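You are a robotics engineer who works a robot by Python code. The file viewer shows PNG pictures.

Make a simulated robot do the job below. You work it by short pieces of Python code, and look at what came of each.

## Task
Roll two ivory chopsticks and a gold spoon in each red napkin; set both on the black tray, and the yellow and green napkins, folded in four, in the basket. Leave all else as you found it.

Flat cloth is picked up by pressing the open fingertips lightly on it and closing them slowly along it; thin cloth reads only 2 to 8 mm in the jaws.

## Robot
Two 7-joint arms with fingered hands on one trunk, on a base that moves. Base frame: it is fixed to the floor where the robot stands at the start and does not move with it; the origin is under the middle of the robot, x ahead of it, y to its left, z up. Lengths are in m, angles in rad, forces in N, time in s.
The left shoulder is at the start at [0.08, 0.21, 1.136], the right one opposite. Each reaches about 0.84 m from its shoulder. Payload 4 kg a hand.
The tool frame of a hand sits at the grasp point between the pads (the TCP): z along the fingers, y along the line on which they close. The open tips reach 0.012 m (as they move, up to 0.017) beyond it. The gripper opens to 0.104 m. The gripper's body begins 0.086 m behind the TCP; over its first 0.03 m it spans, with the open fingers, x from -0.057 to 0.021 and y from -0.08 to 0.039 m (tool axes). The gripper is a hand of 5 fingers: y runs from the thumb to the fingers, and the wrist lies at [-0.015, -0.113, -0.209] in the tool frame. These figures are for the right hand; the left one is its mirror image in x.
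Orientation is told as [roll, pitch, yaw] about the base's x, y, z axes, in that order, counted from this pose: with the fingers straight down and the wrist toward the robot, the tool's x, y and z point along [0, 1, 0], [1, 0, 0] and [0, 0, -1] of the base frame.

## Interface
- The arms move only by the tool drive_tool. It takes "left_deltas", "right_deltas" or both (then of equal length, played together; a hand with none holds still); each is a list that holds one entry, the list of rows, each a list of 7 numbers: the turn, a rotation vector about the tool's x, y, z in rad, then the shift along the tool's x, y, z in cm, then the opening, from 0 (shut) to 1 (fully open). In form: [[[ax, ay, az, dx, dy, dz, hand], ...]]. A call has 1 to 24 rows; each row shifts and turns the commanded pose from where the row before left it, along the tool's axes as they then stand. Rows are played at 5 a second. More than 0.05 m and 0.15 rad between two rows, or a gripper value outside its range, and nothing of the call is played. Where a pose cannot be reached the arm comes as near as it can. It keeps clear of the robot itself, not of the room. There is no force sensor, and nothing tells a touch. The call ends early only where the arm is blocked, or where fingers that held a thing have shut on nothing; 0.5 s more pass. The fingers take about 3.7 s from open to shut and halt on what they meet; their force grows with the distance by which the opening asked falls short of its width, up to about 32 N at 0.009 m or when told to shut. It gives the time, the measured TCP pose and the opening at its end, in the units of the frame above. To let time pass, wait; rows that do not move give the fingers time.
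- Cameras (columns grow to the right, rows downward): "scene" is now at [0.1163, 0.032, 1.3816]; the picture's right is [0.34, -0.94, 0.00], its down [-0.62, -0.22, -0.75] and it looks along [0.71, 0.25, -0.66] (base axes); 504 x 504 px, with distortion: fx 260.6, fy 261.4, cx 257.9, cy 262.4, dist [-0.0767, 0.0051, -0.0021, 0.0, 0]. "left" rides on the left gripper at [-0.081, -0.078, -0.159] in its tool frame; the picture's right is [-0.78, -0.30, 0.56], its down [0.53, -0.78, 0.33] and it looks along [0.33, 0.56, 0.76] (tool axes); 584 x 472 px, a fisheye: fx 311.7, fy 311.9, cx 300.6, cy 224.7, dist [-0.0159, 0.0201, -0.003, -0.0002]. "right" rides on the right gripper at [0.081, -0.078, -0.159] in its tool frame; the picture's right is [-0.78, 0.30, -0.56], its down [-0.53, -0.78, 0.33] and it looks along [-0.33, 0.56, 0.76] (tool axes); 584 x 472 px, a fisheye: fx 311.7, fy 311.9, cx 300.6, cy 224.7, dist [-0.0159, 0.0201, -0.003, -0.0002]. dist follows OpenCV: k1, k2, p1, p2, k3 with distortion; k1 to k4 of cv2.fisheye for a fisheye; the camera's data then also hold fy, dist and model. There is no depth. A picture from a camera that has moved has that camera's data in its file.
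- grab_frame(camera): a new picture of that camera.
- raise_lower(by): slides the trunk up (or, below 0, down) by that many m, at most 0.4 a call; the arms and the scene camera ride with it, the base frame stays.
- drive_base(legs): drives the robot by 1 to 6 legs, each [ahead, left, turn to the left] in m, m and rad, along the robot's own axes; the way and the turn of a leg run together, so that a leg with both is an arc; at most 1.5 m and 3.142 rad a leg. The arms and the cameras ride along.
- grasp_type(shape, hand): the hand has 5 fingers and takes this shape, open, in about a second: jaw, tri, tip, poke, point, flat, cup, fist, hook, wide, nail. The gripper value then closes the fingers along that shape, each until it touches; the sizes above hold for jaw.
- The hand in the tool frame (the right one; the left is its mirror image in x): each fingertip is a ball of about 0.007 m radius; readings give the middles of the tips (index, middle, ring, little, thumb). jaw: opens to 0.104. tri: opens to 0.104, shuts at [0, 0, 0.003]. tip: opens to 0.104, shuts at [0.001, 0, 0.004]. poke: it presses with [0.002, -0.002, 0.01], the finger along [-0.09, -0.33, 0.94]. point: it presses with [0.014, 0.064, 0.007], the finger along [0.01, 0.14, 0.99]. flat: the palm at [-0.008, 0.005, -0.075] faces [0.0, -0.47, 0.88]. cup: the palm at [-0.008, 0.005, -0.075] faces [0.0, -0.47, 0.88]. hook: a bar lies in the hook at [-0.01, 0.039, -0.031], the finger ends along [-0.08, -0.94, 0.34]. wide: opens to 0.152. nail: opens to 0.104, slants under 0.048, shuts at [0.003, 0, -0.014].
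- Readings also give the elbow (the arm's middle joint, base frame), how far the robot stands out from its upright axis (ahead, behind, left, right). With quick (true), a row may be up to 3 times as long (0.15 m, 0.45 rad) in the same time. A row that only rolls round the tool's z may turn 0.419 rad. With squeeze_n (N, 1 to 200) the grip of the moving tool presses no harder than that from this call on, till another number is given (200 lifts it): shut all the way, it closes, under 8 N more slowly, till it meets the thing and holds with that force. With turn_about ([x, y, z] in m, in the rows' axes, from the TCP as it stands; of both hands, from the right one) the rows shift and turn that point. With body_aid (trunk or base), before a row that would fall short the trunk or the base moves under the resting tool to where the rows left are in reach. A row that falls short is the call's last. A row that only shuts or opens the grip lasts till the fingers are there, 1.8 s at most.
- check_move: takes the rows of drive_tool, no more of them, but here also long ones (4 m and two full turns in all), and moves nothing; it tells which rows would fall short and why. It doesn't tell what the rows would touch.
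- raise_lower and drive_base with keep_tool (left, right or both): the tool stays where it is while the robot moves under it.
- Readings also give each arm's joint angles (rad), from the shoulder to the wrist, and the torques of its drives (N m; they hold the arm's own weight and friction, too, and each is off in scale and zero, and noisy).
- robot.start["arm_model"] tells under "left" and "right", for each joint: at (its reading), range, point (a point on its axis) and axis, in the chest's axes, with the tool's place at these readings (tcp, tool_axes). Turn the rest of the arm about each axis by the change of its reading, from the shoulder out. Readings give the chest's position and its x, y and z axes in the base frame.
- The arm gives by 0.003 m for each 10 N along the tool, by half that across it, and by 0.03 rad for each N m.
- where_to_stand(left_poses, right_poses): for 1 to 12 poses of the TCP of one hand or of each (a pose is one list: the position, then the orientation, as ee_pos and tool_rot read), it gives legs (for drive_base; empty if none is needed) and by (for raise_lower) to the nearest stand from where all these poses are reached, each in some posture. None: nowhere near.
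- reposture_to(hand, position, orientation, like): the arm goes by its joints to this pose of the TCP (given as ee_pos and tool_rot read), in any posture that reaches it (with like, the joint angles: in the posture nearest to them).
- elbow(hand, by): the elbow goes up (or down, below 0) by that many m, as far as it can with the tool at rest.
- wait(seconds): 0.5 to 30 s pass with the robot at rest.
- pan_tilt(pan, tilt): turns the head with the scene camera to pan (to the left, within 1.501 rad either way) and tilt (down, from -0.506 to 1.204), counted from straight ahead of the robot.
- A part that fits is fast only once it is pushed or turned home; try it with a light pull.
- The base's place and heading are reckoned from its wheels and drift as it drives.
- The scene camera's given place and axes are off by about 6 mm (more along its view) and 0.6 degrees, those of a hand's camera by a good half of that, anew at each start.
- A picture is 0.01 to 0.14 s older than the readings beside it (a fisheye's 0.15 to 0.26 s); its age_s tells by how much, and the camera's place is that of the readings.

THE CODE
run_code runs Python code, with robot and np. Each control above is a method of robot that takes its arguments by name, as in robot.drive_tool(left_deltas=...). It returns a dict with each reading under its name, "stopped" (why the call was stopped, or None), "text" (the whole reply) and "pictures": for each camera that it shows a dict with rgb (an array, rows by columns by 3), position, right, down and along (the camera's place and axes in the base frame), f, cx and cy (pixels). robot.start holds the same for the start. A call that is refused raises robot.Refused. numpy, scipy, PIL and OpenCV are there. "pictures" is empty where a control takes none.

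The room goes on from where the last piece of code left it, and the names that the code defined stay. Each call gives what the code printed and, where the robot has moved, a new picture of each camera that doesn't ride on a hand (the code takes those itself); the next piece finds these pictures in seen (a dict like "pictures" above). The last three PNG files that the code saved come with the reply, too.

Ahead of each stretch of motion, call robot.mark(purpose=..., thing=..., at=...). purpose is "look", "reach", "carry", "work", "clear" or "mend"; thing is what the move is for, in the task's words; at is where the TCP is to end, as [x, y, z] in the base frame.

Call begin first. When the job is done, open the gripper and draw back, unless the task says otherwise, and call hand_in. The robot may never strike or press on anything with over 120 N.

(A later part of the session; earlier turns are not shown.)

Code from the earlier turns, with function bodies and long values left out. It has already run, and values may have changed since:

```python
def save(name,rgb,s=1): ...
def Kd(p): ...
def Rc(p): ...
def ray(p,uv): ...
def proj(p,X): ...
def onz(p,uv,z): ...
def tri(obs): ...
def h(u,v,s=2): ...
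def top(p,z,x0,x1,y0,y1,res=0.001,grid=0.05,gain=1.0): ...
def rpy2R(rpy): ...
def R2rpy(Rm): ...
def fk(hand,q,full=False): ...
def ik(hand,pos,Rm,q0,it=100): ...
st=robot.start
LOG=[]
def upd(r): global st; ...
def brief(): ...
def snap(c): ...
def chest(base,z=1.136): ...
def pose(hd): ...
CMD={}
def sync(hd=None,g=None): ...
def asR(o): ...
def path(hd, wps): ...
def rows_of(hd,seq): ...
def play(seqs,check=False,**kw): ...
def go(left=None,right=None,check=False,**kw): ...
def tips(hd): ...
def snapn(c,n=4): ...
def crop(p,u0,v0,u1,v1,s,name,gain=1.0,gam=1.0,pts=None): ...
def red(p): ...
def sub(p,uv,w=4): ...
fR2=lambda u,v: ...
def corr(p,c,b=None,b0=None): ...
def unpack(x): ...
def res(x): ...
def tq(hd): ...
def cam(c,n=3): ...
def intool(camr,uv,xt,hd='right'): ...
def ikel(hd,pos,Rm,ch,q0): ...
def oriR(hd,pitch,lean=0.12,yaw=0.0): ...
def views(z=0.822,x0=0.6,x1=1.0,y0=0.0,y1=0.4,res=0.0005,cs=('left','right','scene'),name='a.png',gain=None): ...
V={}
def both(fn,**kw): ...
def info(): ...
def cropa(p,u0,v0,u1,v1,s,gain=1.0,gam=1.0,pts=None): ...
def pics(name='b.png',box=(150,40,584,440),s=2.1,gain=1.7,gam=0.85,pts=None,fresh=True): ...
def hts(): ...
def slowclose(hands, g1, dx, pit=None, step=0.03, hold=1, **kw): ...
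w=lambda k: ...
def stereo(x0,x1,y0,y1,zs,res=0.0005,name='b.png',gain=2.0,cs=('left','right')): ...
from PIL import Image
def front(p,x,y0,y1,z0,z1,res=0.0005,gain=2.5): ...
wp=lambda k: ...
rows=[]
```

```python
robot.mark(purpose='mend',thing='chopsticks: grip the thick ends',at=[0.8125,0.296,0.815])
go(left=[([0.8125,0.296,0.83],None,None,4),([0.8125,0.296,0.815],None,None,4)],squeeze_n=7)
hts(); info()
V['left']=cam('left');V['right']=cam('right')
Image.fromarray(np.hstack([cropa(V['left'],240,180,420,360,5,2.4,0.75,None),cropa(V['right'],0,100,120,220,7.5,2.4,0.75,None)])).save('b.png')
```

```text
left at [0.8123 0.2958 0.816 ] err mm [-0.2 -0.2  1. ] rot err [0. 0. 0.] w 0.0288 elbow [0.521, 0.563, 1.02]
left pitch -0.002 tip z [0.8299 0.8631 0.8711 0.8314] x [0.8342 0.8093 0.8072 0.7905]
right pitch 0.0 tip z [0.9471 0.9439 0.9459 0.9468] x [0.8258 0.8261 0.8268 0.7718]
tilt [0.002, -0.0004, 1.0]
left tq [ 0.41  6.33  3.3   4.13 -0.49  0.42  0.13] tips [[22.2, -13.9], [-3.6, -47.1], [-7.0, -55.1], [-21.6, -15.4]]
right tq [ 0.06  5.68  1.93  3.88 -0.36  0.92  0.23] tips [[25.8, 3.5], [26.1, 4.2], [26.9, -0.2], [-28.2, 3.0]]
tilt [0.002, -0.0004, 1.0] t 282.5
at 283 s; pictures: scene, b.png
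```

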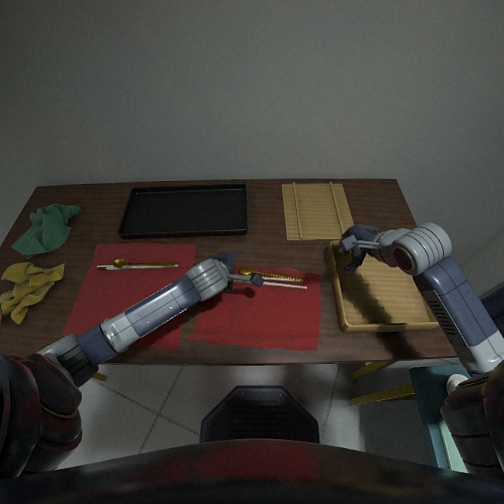

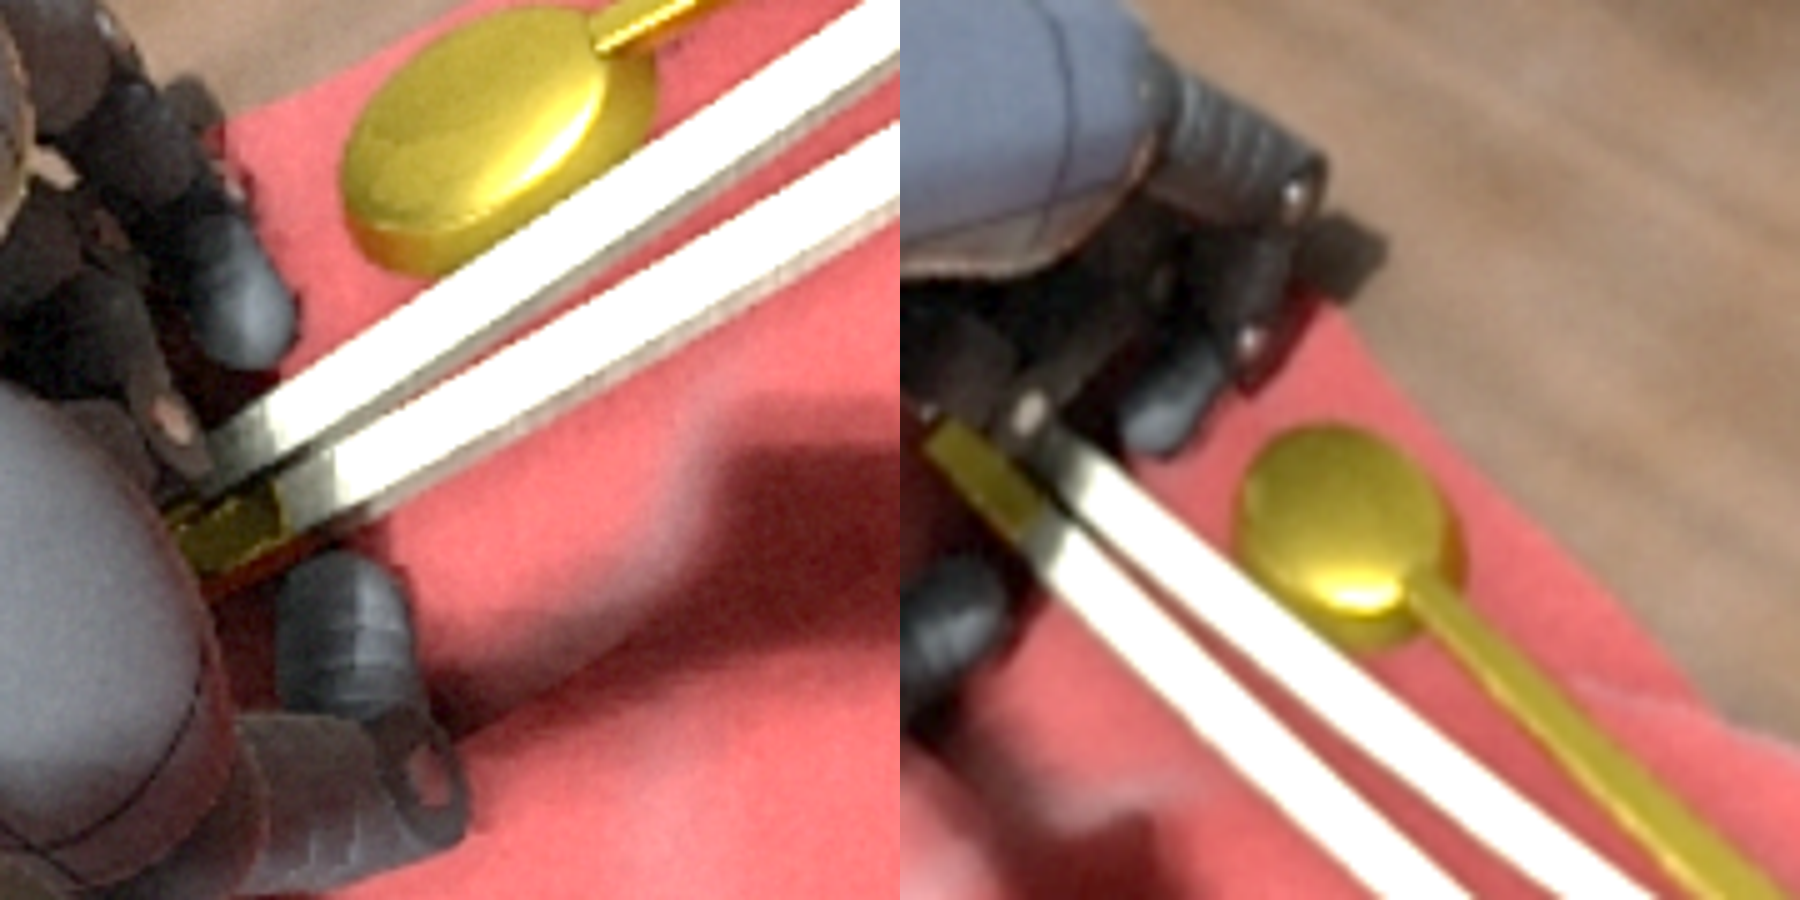

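```python
go(left=[(None,None,0.0,1)],squeeze_n=6)
hts()
robot.mark(purpose='mend',thing='chopsticks: move them further in on the napkin',at=[0.81,0.296,0.823])
go(left=[([0.811,0.296,0.823],None,None,3)],squeeze_n=6)
hts(); info()
V['left']=cam('left');V['right']=cam('right')
Image.fromarray(np.hstack([cropa(V['left'],240,120,584,360,3,2.2,0.75,None),cropa(V['right'],0,100,220,340,3,2.2,0.75,None)])).save('b.png')
```

```text
left at [0.8121 0.2955 0.8156] err mm [-0.4 -0.5  0.6] rot err [0. 0. 0.] w 0.0093 elbow [0.521, 0.563, 1.02]
left pitch -0.002 tip z [0.8292 0.8672 0.8742 0.8307] x [0.8227 0.8081 0.8071 0.7967]
right pitch 0.0 tip z [0.9472 0.944  0.946  0.9469] x [0.8258 0.8261 0.8268 0.7718]
tilt [0.0019, -0.0004, 1.0]
left at [0.8106 0.2959 0.823 ] err mm [-0.4 -0.1  0. ] rot err [0. 0. 0.] w 0.009 elbow [0.522, 0.564, 1.021]
left pitch -0.002 tip z [0.8366 0.8824 0.8881 0.8381] x [0.8212 0.8093 0.8075 0.7952]
right pitch 0.0 tip z [0.9472 0.944  0.946  0.9469] x [0.8258 0.8261 0.8268 0.7718]
tilt [0.002, -0.0004, 1.0]
left tq [-0.34  7.22  3.89  4.53 -0.41  0.36  0.12] tips [[10.9, -13.6], [-1.9, -59.4], [-4.9, -65.1], [-15.2, -15.1]]
right tq [ 0.02  5.63  2.03  3.82 -0.37  0.93  0.24] tips [[25.8, 3.5], [26.1, 4.2], [26.9, -0.2], [-28.2, 3.0]]
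tilt [0.002, -0.0004, 1.0] t 285.2
at 287 s; pictures: scene, b.png
```

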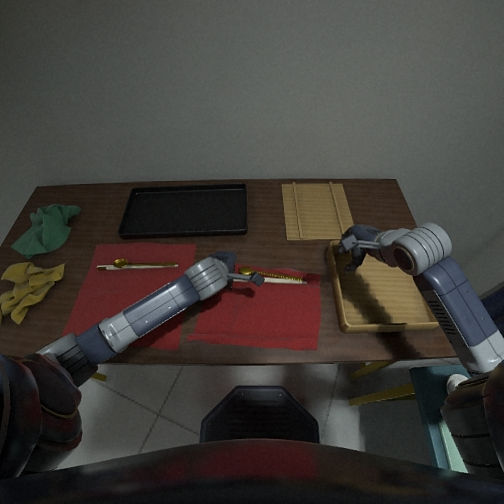

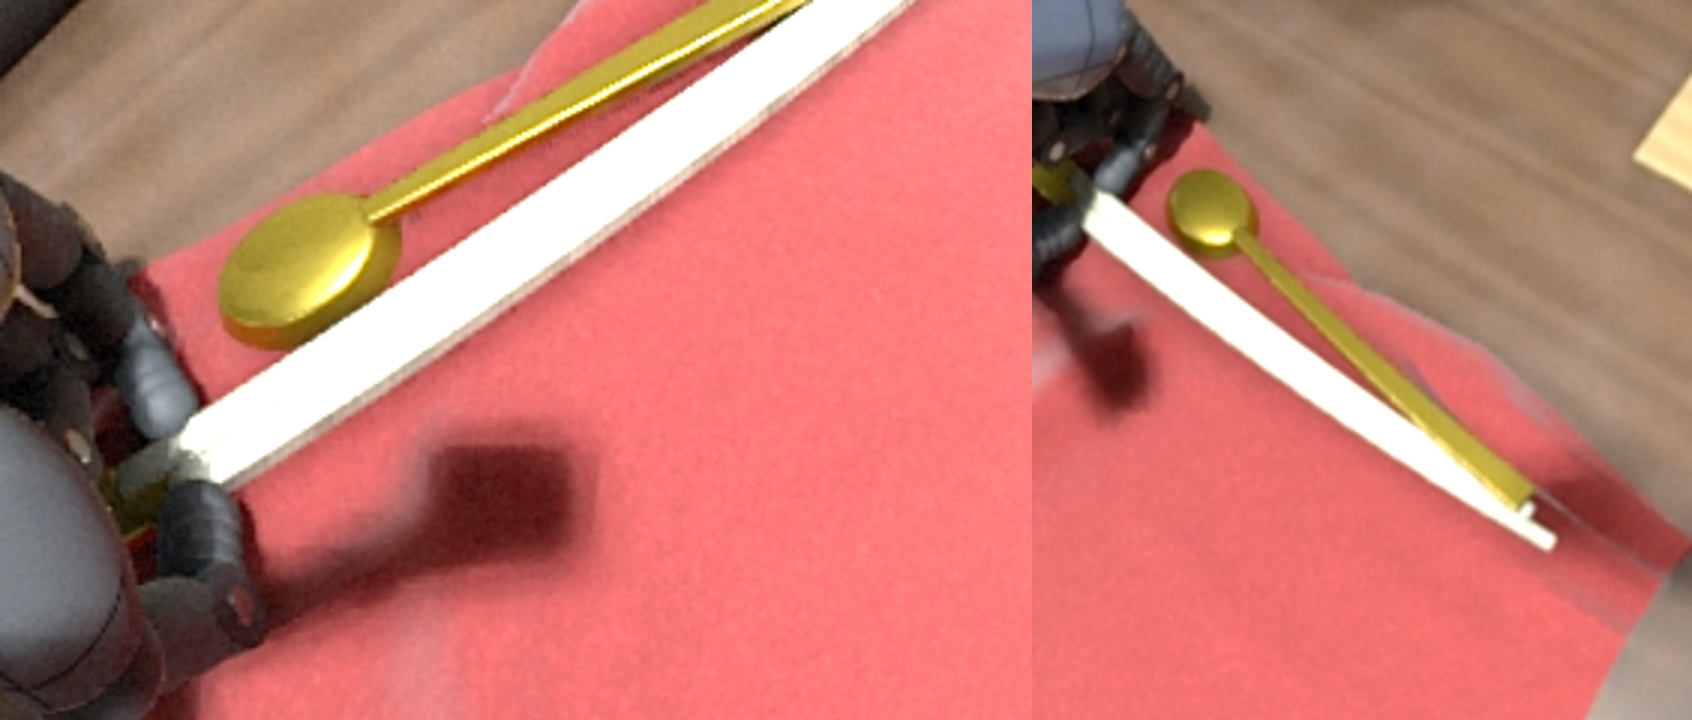

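```python
robot.mark(purpose='mend',thing='chopsticks: move them further in on the napkin',at=[0.762,0.284,0.82])
go(left=[([0.79,0.294,0.826],oriR('left',0.0,0.03,-0.10),None,4),([0.762,0.284,0.822],oriR('left',0.0,0.02,-0.11),None,5)],squeeze_n=6)
V['left']=cam('left');V['right']=cam('right');V['scene']=cam('scene')
Image.fromarray(np.vstack([top(V[c],0.825,0.70,0.89,0.0,0.40,0.0003,0.02,1.8) for c in ['left','right']])).save('a.png')
```

```text
left at [0.7616 0.2838 0.8225] err mm [-0.4 -0.2  0.5] rot err [ 0.002  0.007 -0.003] w 0.0087 elbow [0.493, 0.571, 1.015]
at 292 s; pictures: scene, a.png
```

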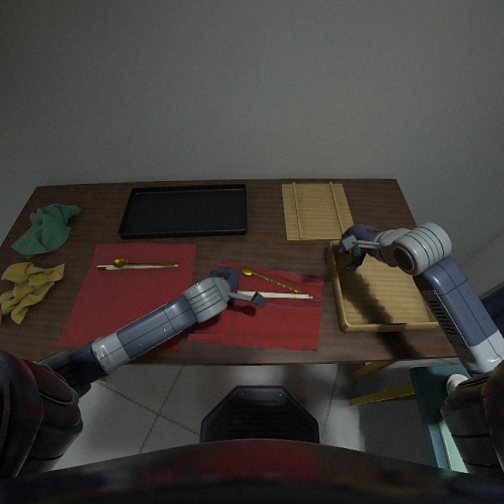

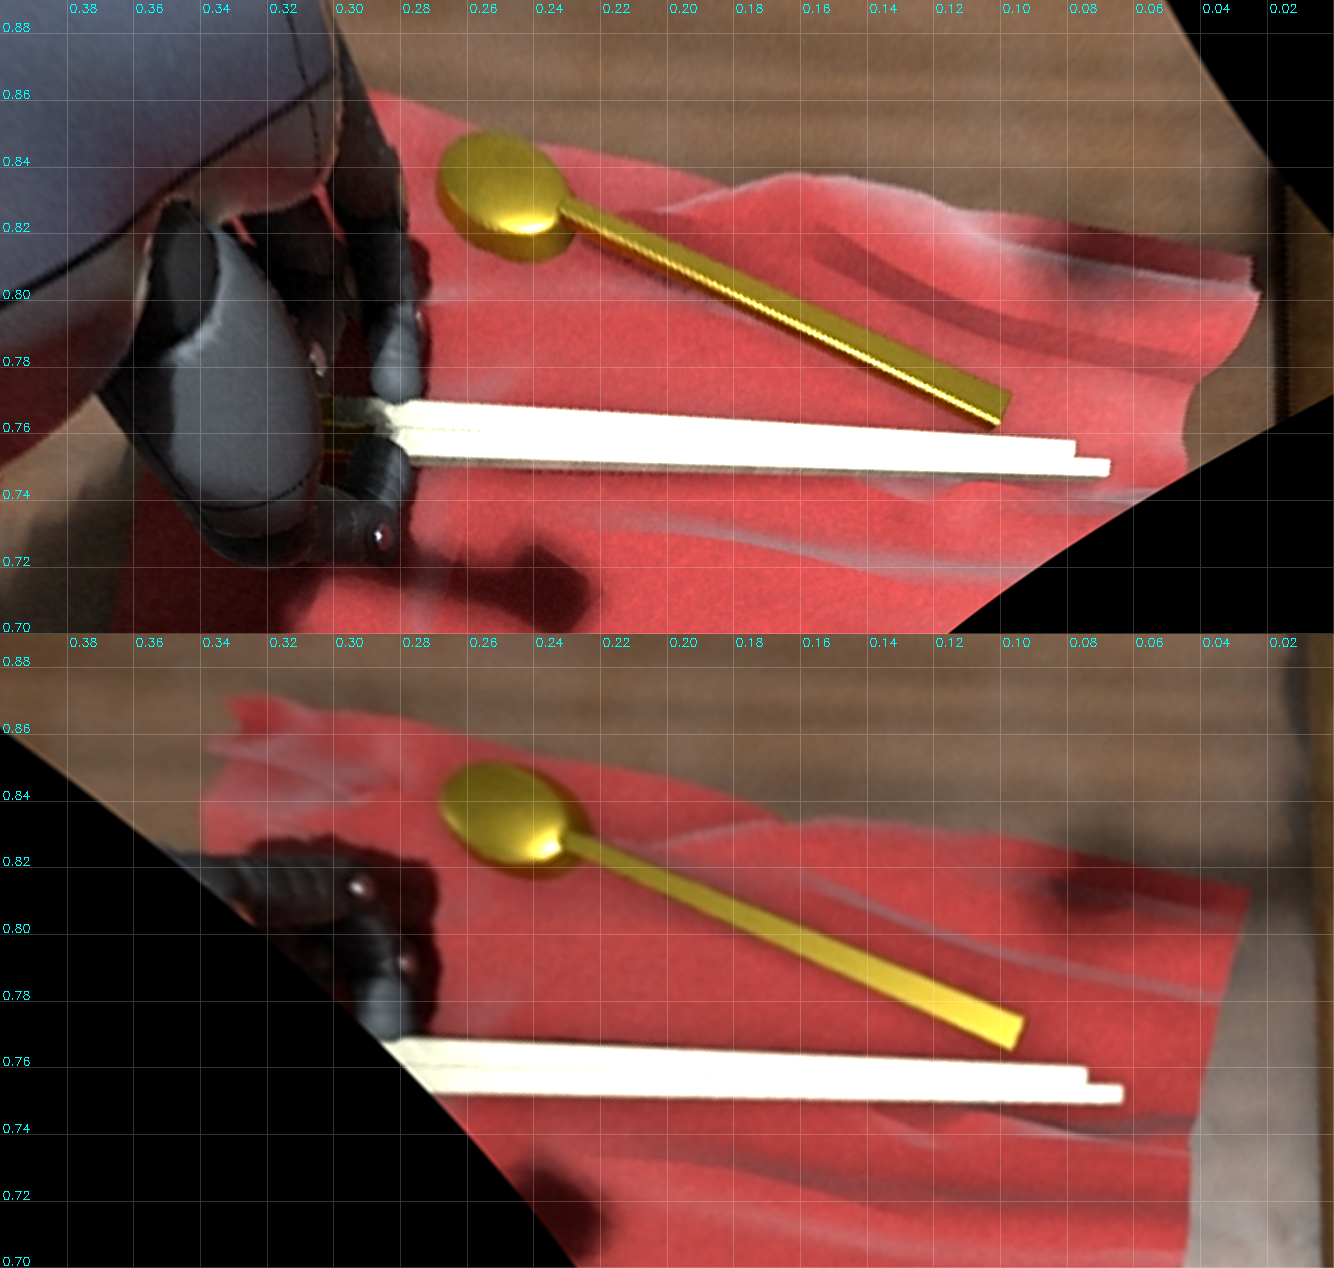

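```python
go(left=[([0.762,0.288,0.8165],oriR('left',0.0,0.0,-0.10),None,3)],squeeze_n=6)
robot.mark(purpose='clear',thing='chopsticks: let go',at=[0.762,0.288,0.83])
go(left=[(None,None,0.23,1)],squeeze_n=6)
robot.mark(purpose='mend',thing='spoon: grip the neck',at=[0.8135,0.2,0.835])
go(left=[([0.763,0.286,0.84],None,None,3),([0.795,0.225,0.85],oriR('left',0.0,0.0,-0.3),0.2,4),([0.814,0.201,0.838],oriR('left',0.0,0.0,-0.42),None,3)],squeeze_n=6)
hts(); print(tips('left')[[0,4]])
V['left']=cam('left');V['right']=cam('right')
Image.fromarray(np.hstack([top(V[c],0.824,0.72,0.88,0.07,0.34,0.0003,0.02,1.8) for c in ['left','right']])).save('a.png')
Image.fromarray(np.hstack([cropa(V['left'],240,120,584,360,3,2.2,0.75,None),cropa(V['right'],0,100,220,340,3,2.2,0.75,None)])).save('b.png')
```

```text
left at [0.7615 0.2882 0.8167] err mm [-0.5  0.2  0.2] rot err [-0.004  0.005  0.001] w 0.0087 elbow [0.491, 0.571, 1.0139]
left at [0.7613 0.2878 0.817 ] err mm [-0.7 -0.2  0.5] rot err [-0.004  0.005 -0.001] w 0.0246 elbow [0.491, 0.571, 1.0139]
left at [0.8137 0.2003 0.8384] err mm [-0.3 -0.7  0.4] rot err [ 0.004  0.008 -0.004] w 0.0204 elbow [0.583, 0.53, 1.035]
left pitch 0.009 tip z [0.8511 0.8854 0.8941 0.8535] x [0.8297 0.8142 0.8184 0.797 ]
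right pitch 0.0 tip z [0.9471 0.9439 0.9459 0.9468] x [0.8259 0.8262 0.8269 0.7719]
tilt [0.0023, -0.0006, 1.0]
[[0.8297 0.1895 0.8511]
 [0.797  0.2058 0.8535]]
at 299 s; pictures: scene, a.png, b.png
```

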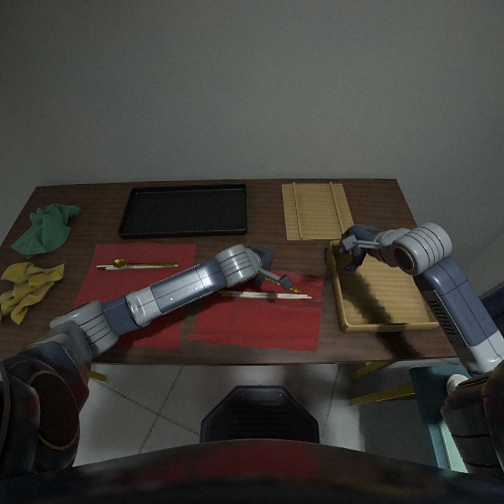

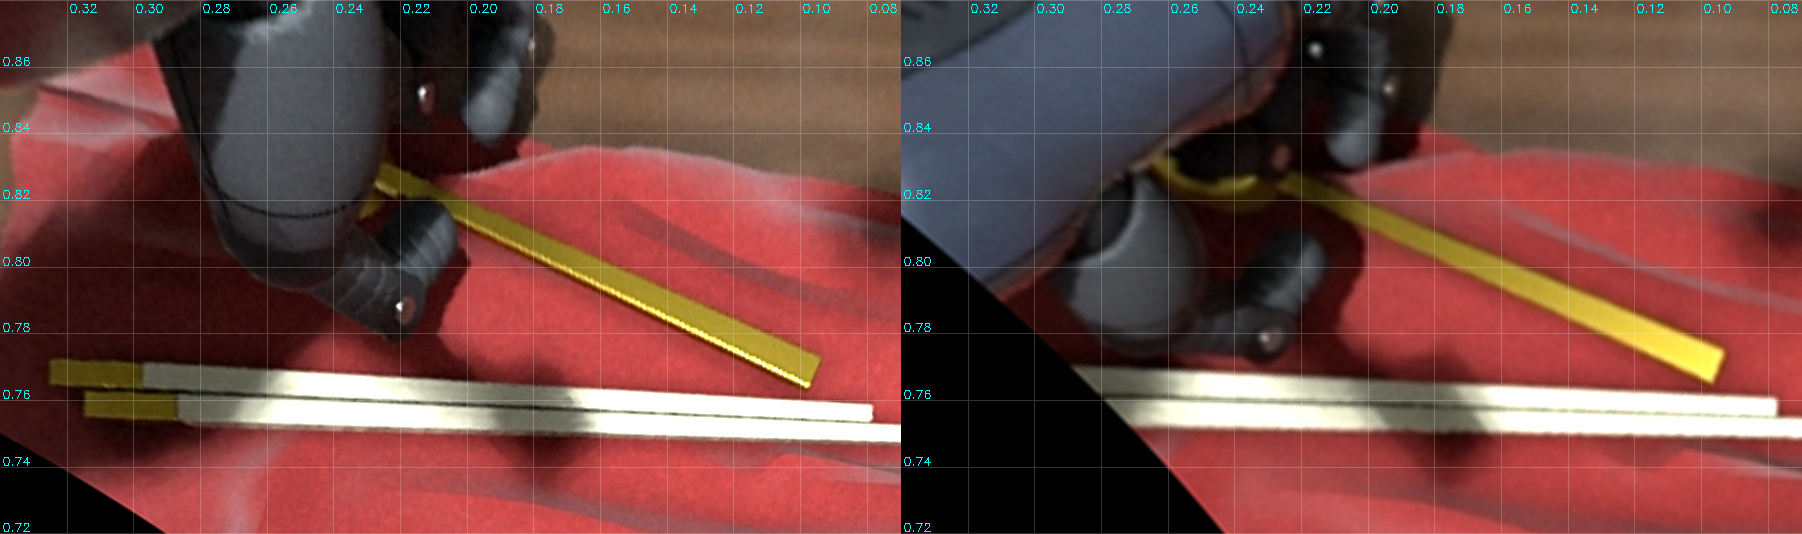

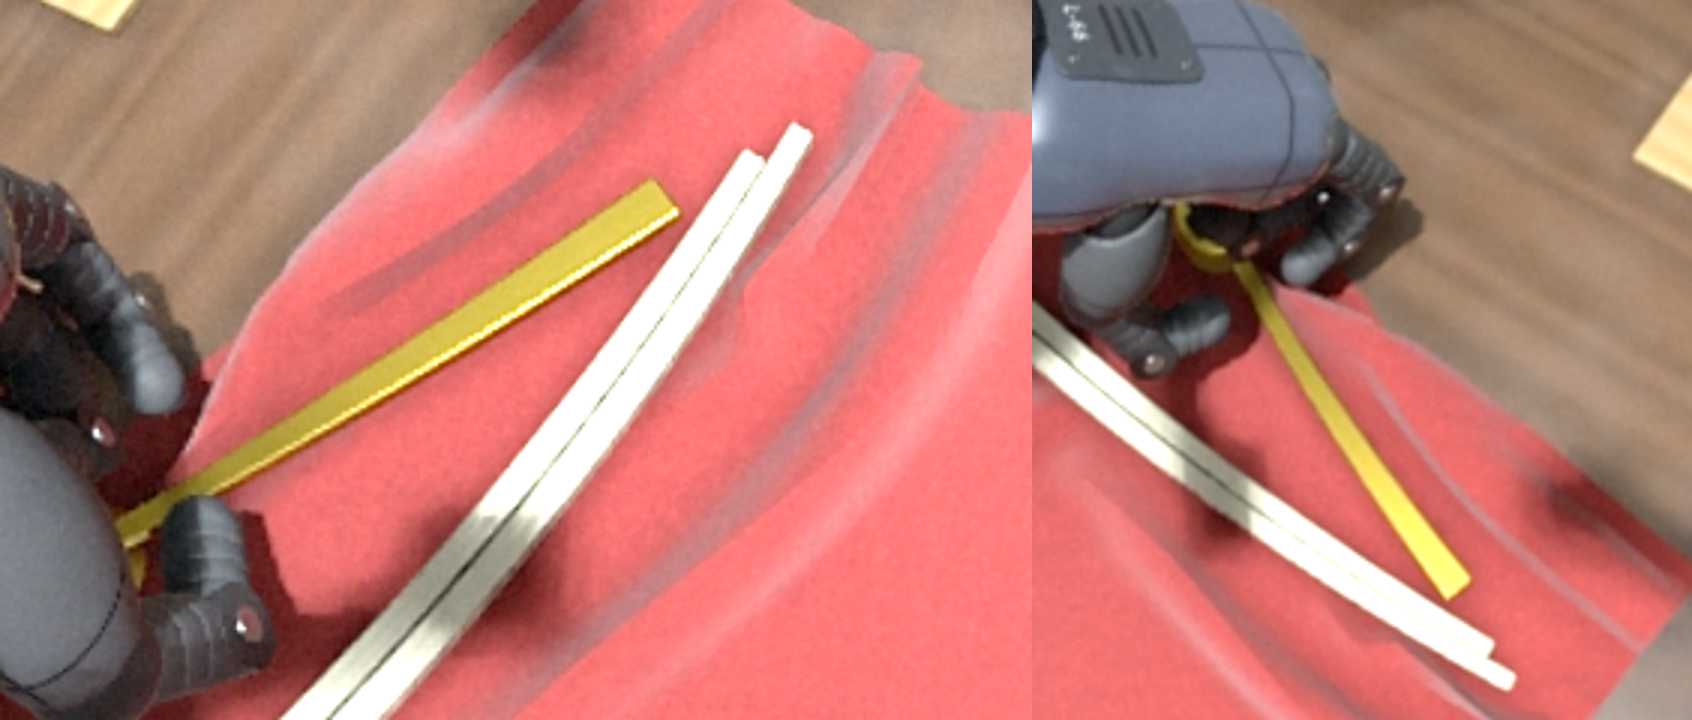

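```python
go(left=[([0.8185,0.2122,0.828],oriR('left',-0.005,0.0,-0.42),None,2),([0.8185,0.2122,0.8155],None,None,3)],squeeze_n=6)
hts()
go(left=[(None,None,0.0,1)],squeeze_n=6)
robot.mark(purpose='mend',thing='spoon: lay it on the chopsticks',at=[0.76,0.21,0.826])
go(left=[([0.8185,0.2122,0.832],None,None,3)],squeeze_n=6)
hts()
V['left']=cam('left');V['right']=cam('right')
Image.fromarray(np.hstack([cropa(V['left'],240,120,584,360,3,2.2,0.75,None),cropa(V['right'],0,100,220,340,3,2.2,0.75,None)])).save('b.png')
```

```text
left at [0.8182 0.2123 0.8155] err mm [-0.3  0.1  0. ] rot err [ 0.005  0.003 -0.004] w 0.0204 elbow [0.571, 0.535, 1.029]
left pitch 0.0 tip z [0.8284 0.8625 0.8712 0.8304] x [0.8341 0.8183 0.8224 0.8014]
right pitch 0.0 tip z [0.9471 0.9439 0.9459 0.9468] x [0.8259 0.8262 0.8269 0.7719]
tilt [0.0021, -0.0005, 1.0]
left at [0.8181 0.2118 0.8159] err mm [-0.4 -0.4  0.4] rot err [ 0.005  0.003 -0.004] w 0.0015 elbow [0.571, 0.534, 1.029]
left at [0.8173 0.212  0.8321] err mm [-1.2 -0.2  0.1] rot err [ 0.005  0.003 -0.004] w 0.0012 elbow [0.574, 0.536, 1.032]
left pitch 0.0 tip z [0.8451 0.8915 0.8974 0.8477] x [0.8216 0.8182 0.8231 0.8049]
right pitch 0.0 tip z [0.9471 0.9439 0.9459 0.9468] x [0.8258 0.8261 0.8268 0.7718]
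tilt [0.0021, -0.0005, 1.0]
at 303 s; pictures: scene, b.png
```

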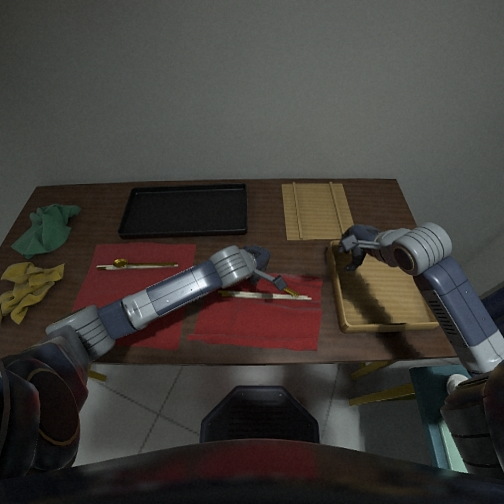

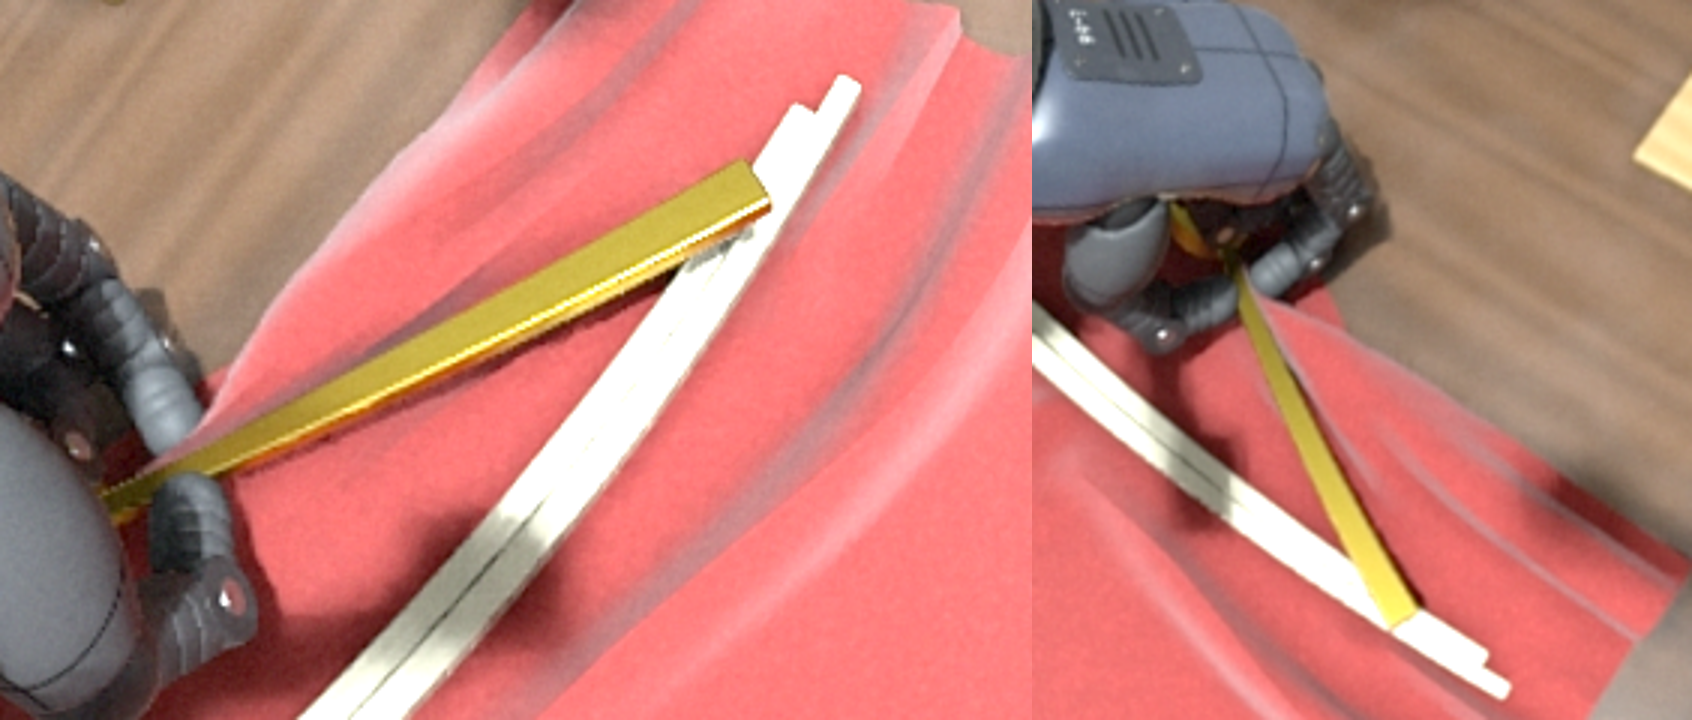

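```python
V['left']=cam('left',6);V['right']=cam('right',6)
Image.fromarray(np.hstack([cropa(V['left'],260,220,360,320,9,2.2,0.75,None),cropa(V['right'],30,150,130,250,9,2.2,0.75,None)])).save('b.png')
Image.fromarray(np.hstack([top(V[c],0.822,0.72,0.90,0.04,0.36,0.00035,0.02,1.8) for c in ['left','right']])).save('a.png')
```

```text
at 303 s; pictures: b.png, a.png
```

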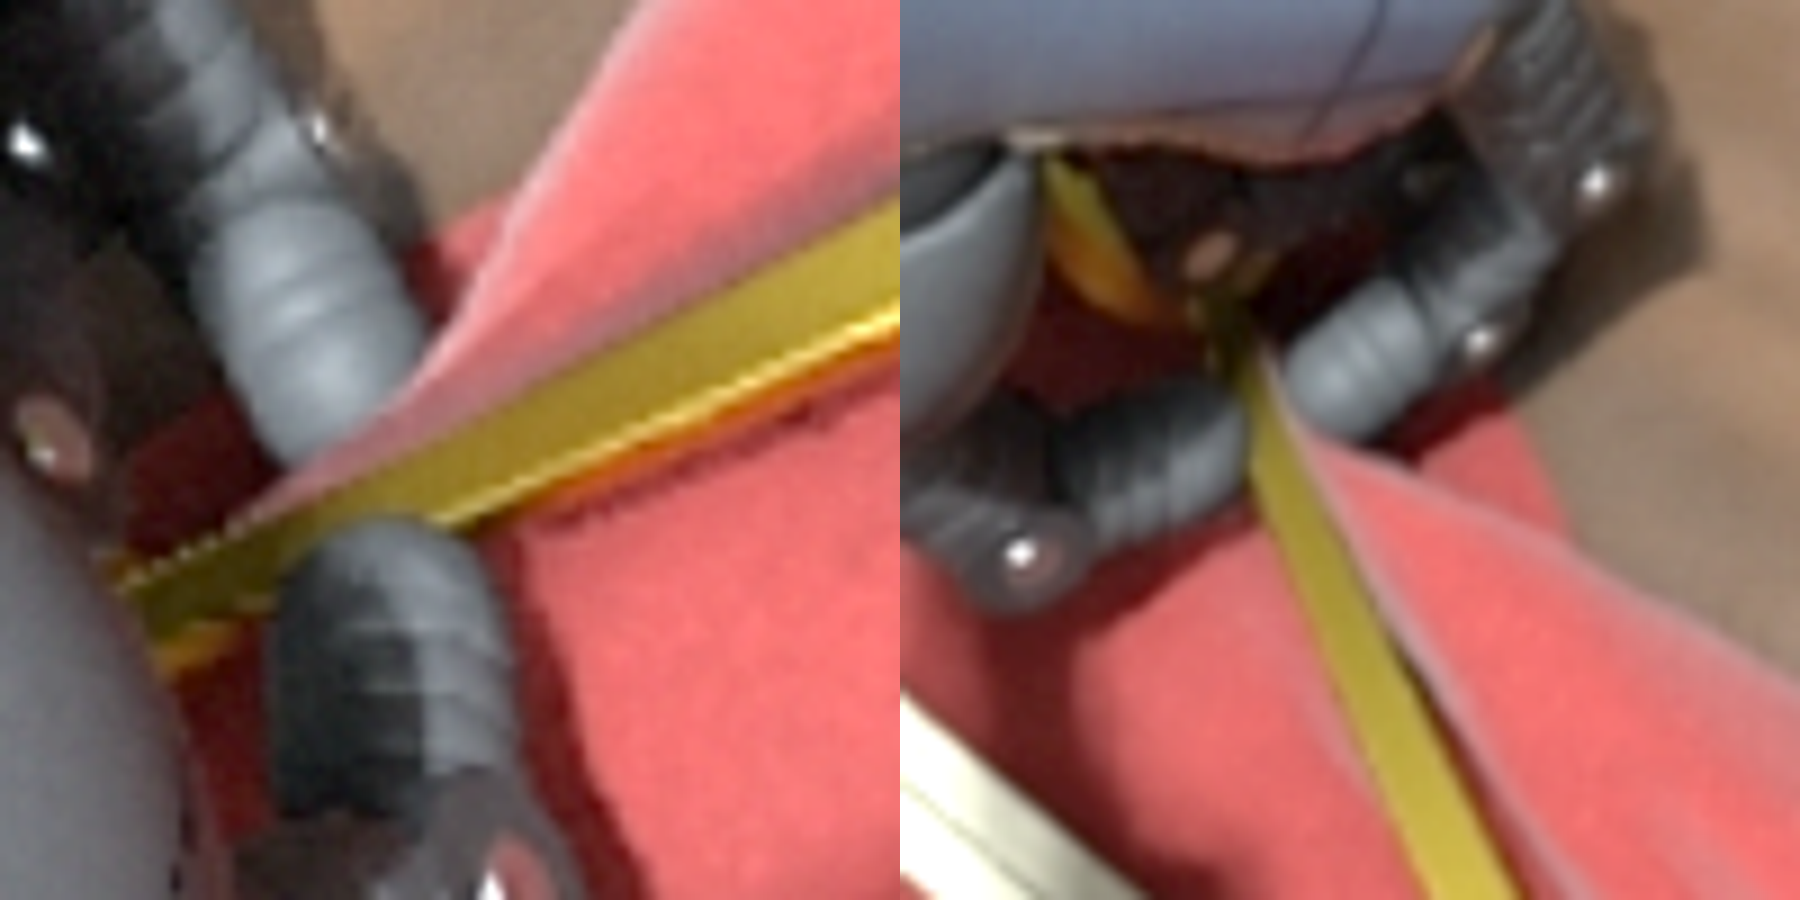

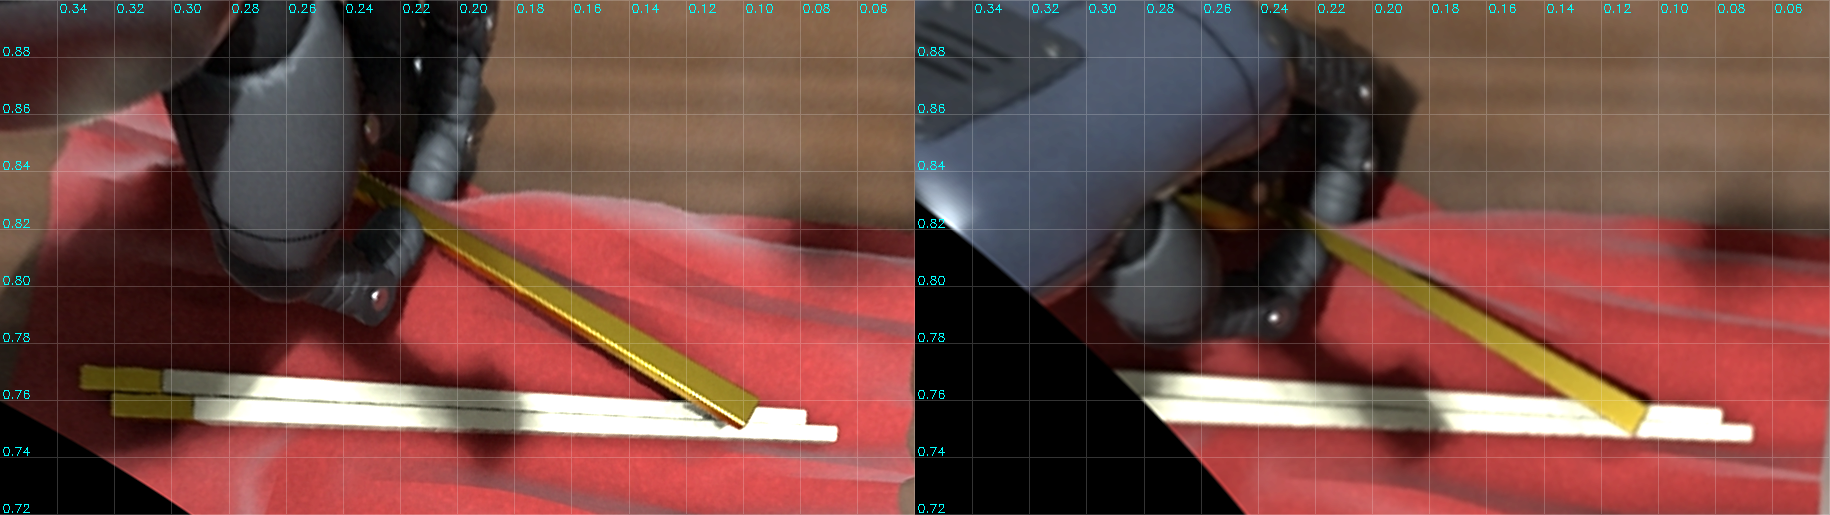

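```python
robot.mark(purpose='mend',thing='spoon: lay it in front of the chopsticks',at=[0.735,0.21,0.818])
go(left=[([0.795,0.212,0.845],oriR('left',0.0,0.0,-0.30),None,4),([0.755,0.211,0.842],oriR('left',0.0,0.0,-0.06),None,4),([0.736,0.211,0.829],oriR('left',0.0,0.0,0.05),None,3)],squeeze_n=6)
V['left']=cam('left');V['right']=cam('right')
Image.fromarray(np.hstack([cropa(V['left'],240,100,584,360,3,2.2,0.75,None),cropa(V['right'],0,120,240,380,3,2.2,0.75,None)])).save('b.png')
Image.fromarray(np.hstack([top(V[c],0.826,0.68,0.90,0.02,0.38,0.0004,0.02,1.8) for c in ['left','right']])).save('a.png')
```

```text
left at [0.7351 0.2101 0.8298] err mm [-0.9 -0.9  0.8] rot err [ 0.005 -0.002 -0.001] w 0.0012 elbow [0.516, 0.498, 0.99]
at 305 s; pictures: scene, b.png, a.png
```

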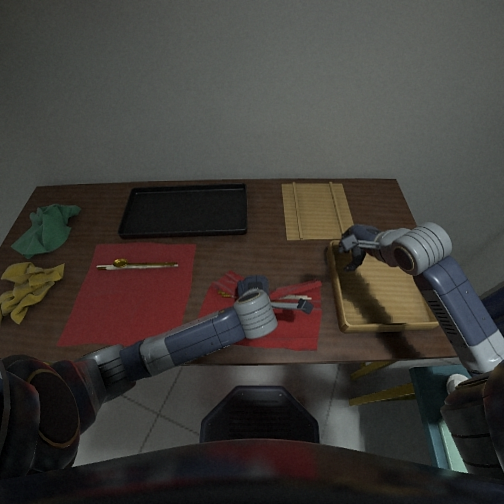

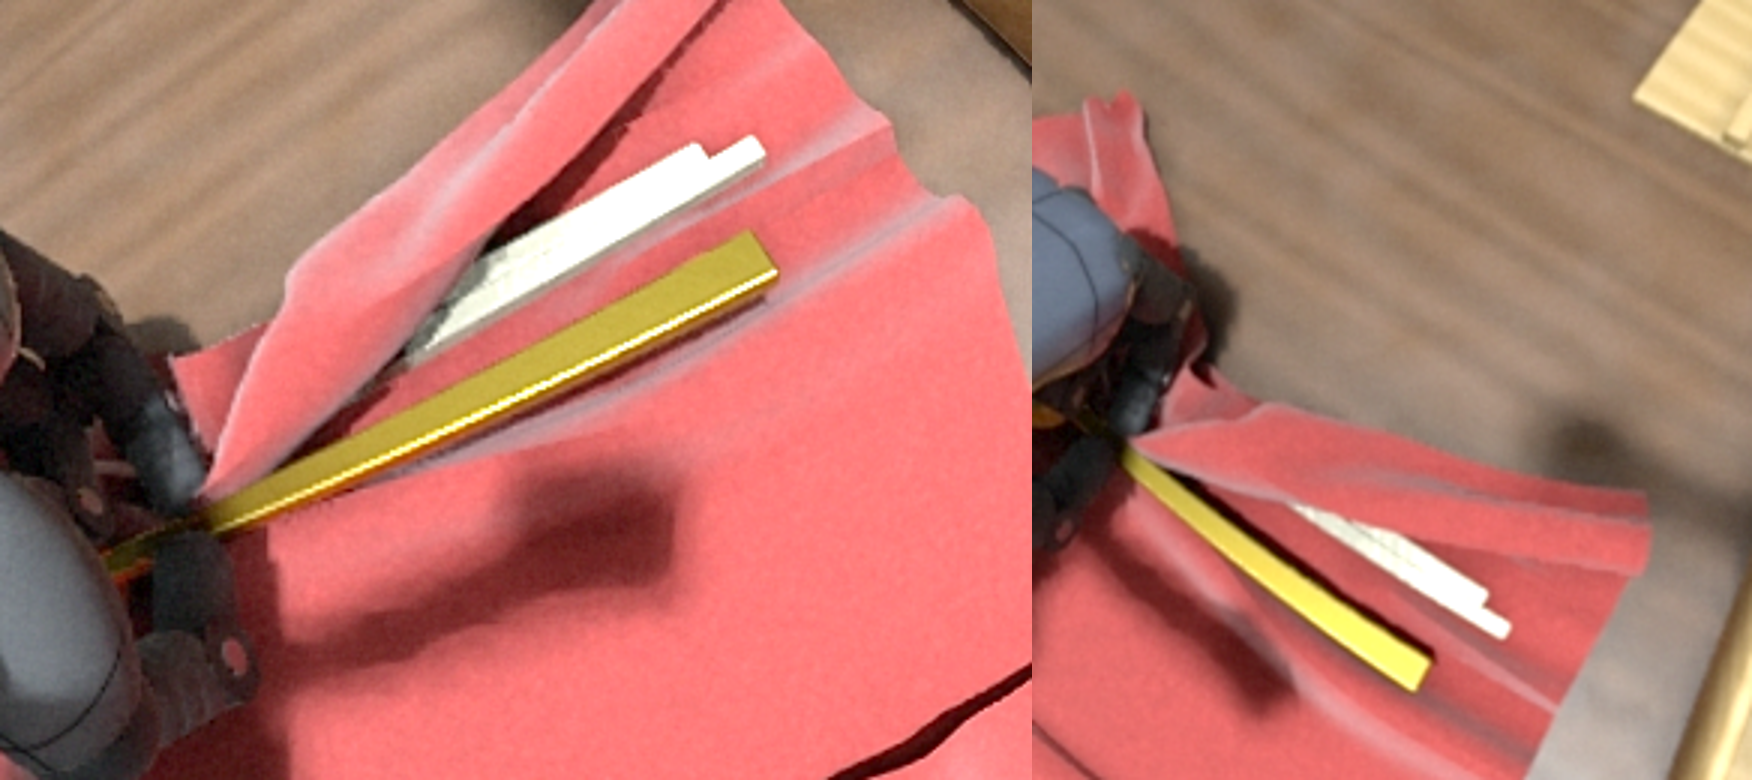

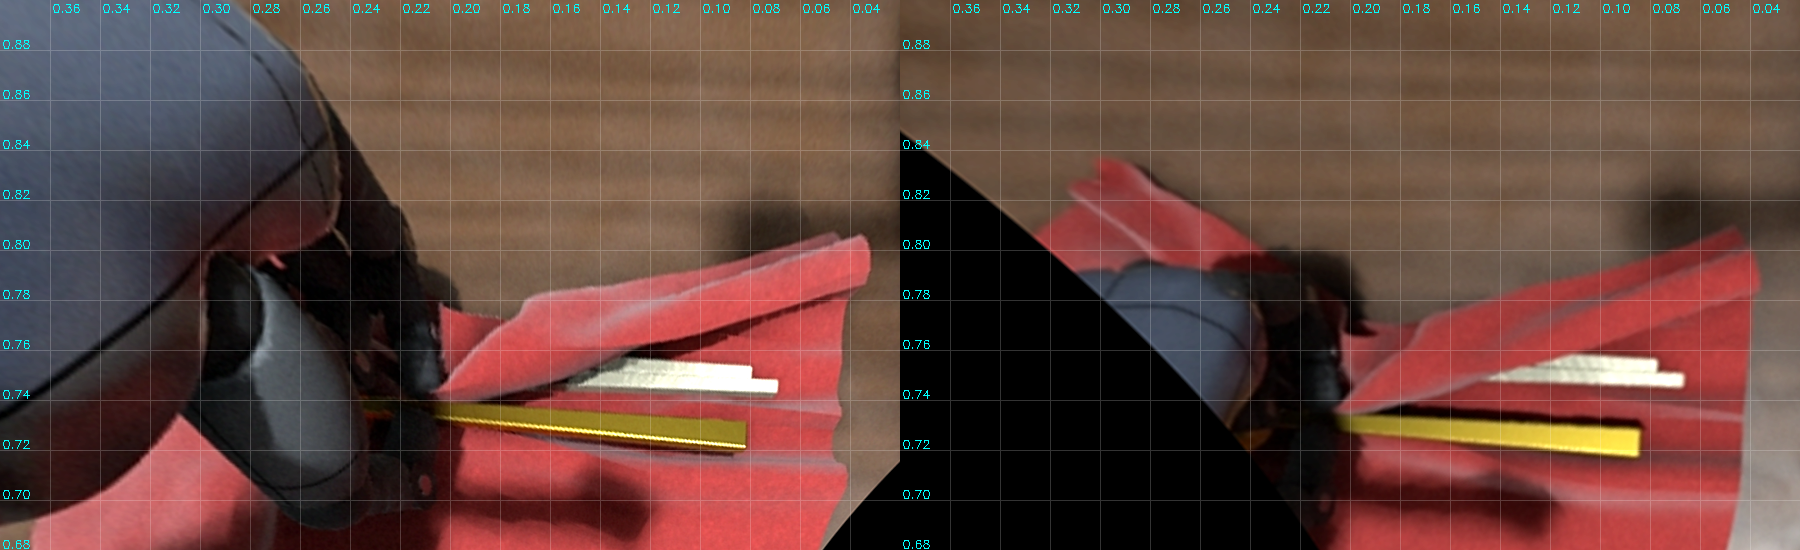

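```python
go(left=[([0.734,0.212,0.8225],oriR('left',0.0,0.0,0.06),None,2)],squeeze_n=6)
robot.mark(purpose='clear',thing='spoon: let go',at=[0.734,0.212,0.85])
go(left=[(None,None,0.2,1)],squeeze_n=6)
robot.mark(purpose='reach',thing='red napkin (right one): far corners',at=[0.81,0.31,0.90])
go(left=[([0.735,0.214,0.86],None,0.25,3),([0.80,0.315,0.905],oriR('left',-0.01,0.05,0.0),0.5,6)],squeeze_n=7)
r=upd(robot.grasp_type(shape='jaw',hand='left')); sync('left',1.0)
pics('b.png',box=(100,0,584,430),s=1.9)
V['scene']=cam('scene')
Image.fromarray(np.hstack([top(V[c],0.824,0.58,0.90,0.0,0.42,0.0007,0.02,g) for c,g in [('left',1.8),('right',1.8),('scene',2.2)]])).save('a.png')
```

```text
left at [0.7334 0.2121 0.8231] err mm [-0.6  0.1  0.6] rot err [-0.002 -0.    -0.002] w 0.0012 elbow [0.511, 0.499, 0.989]
left at [0.7333 0.2119 0.8234] err mm [-0.7 -0.1  0.9] rot err [-0.002 -0.    -0.004] w 0.0204 elbow [0.511, 0.499, 0.989]
left at [0.8002 0.3152 0.9059] err mm [0.2 0.2 0.9] rot err [-0.002  0.003 -0.002] w 0.0516 elbow [0.509, 0.568, 1.018]
at 310 s; pictures: scene, b.png, a.png
```

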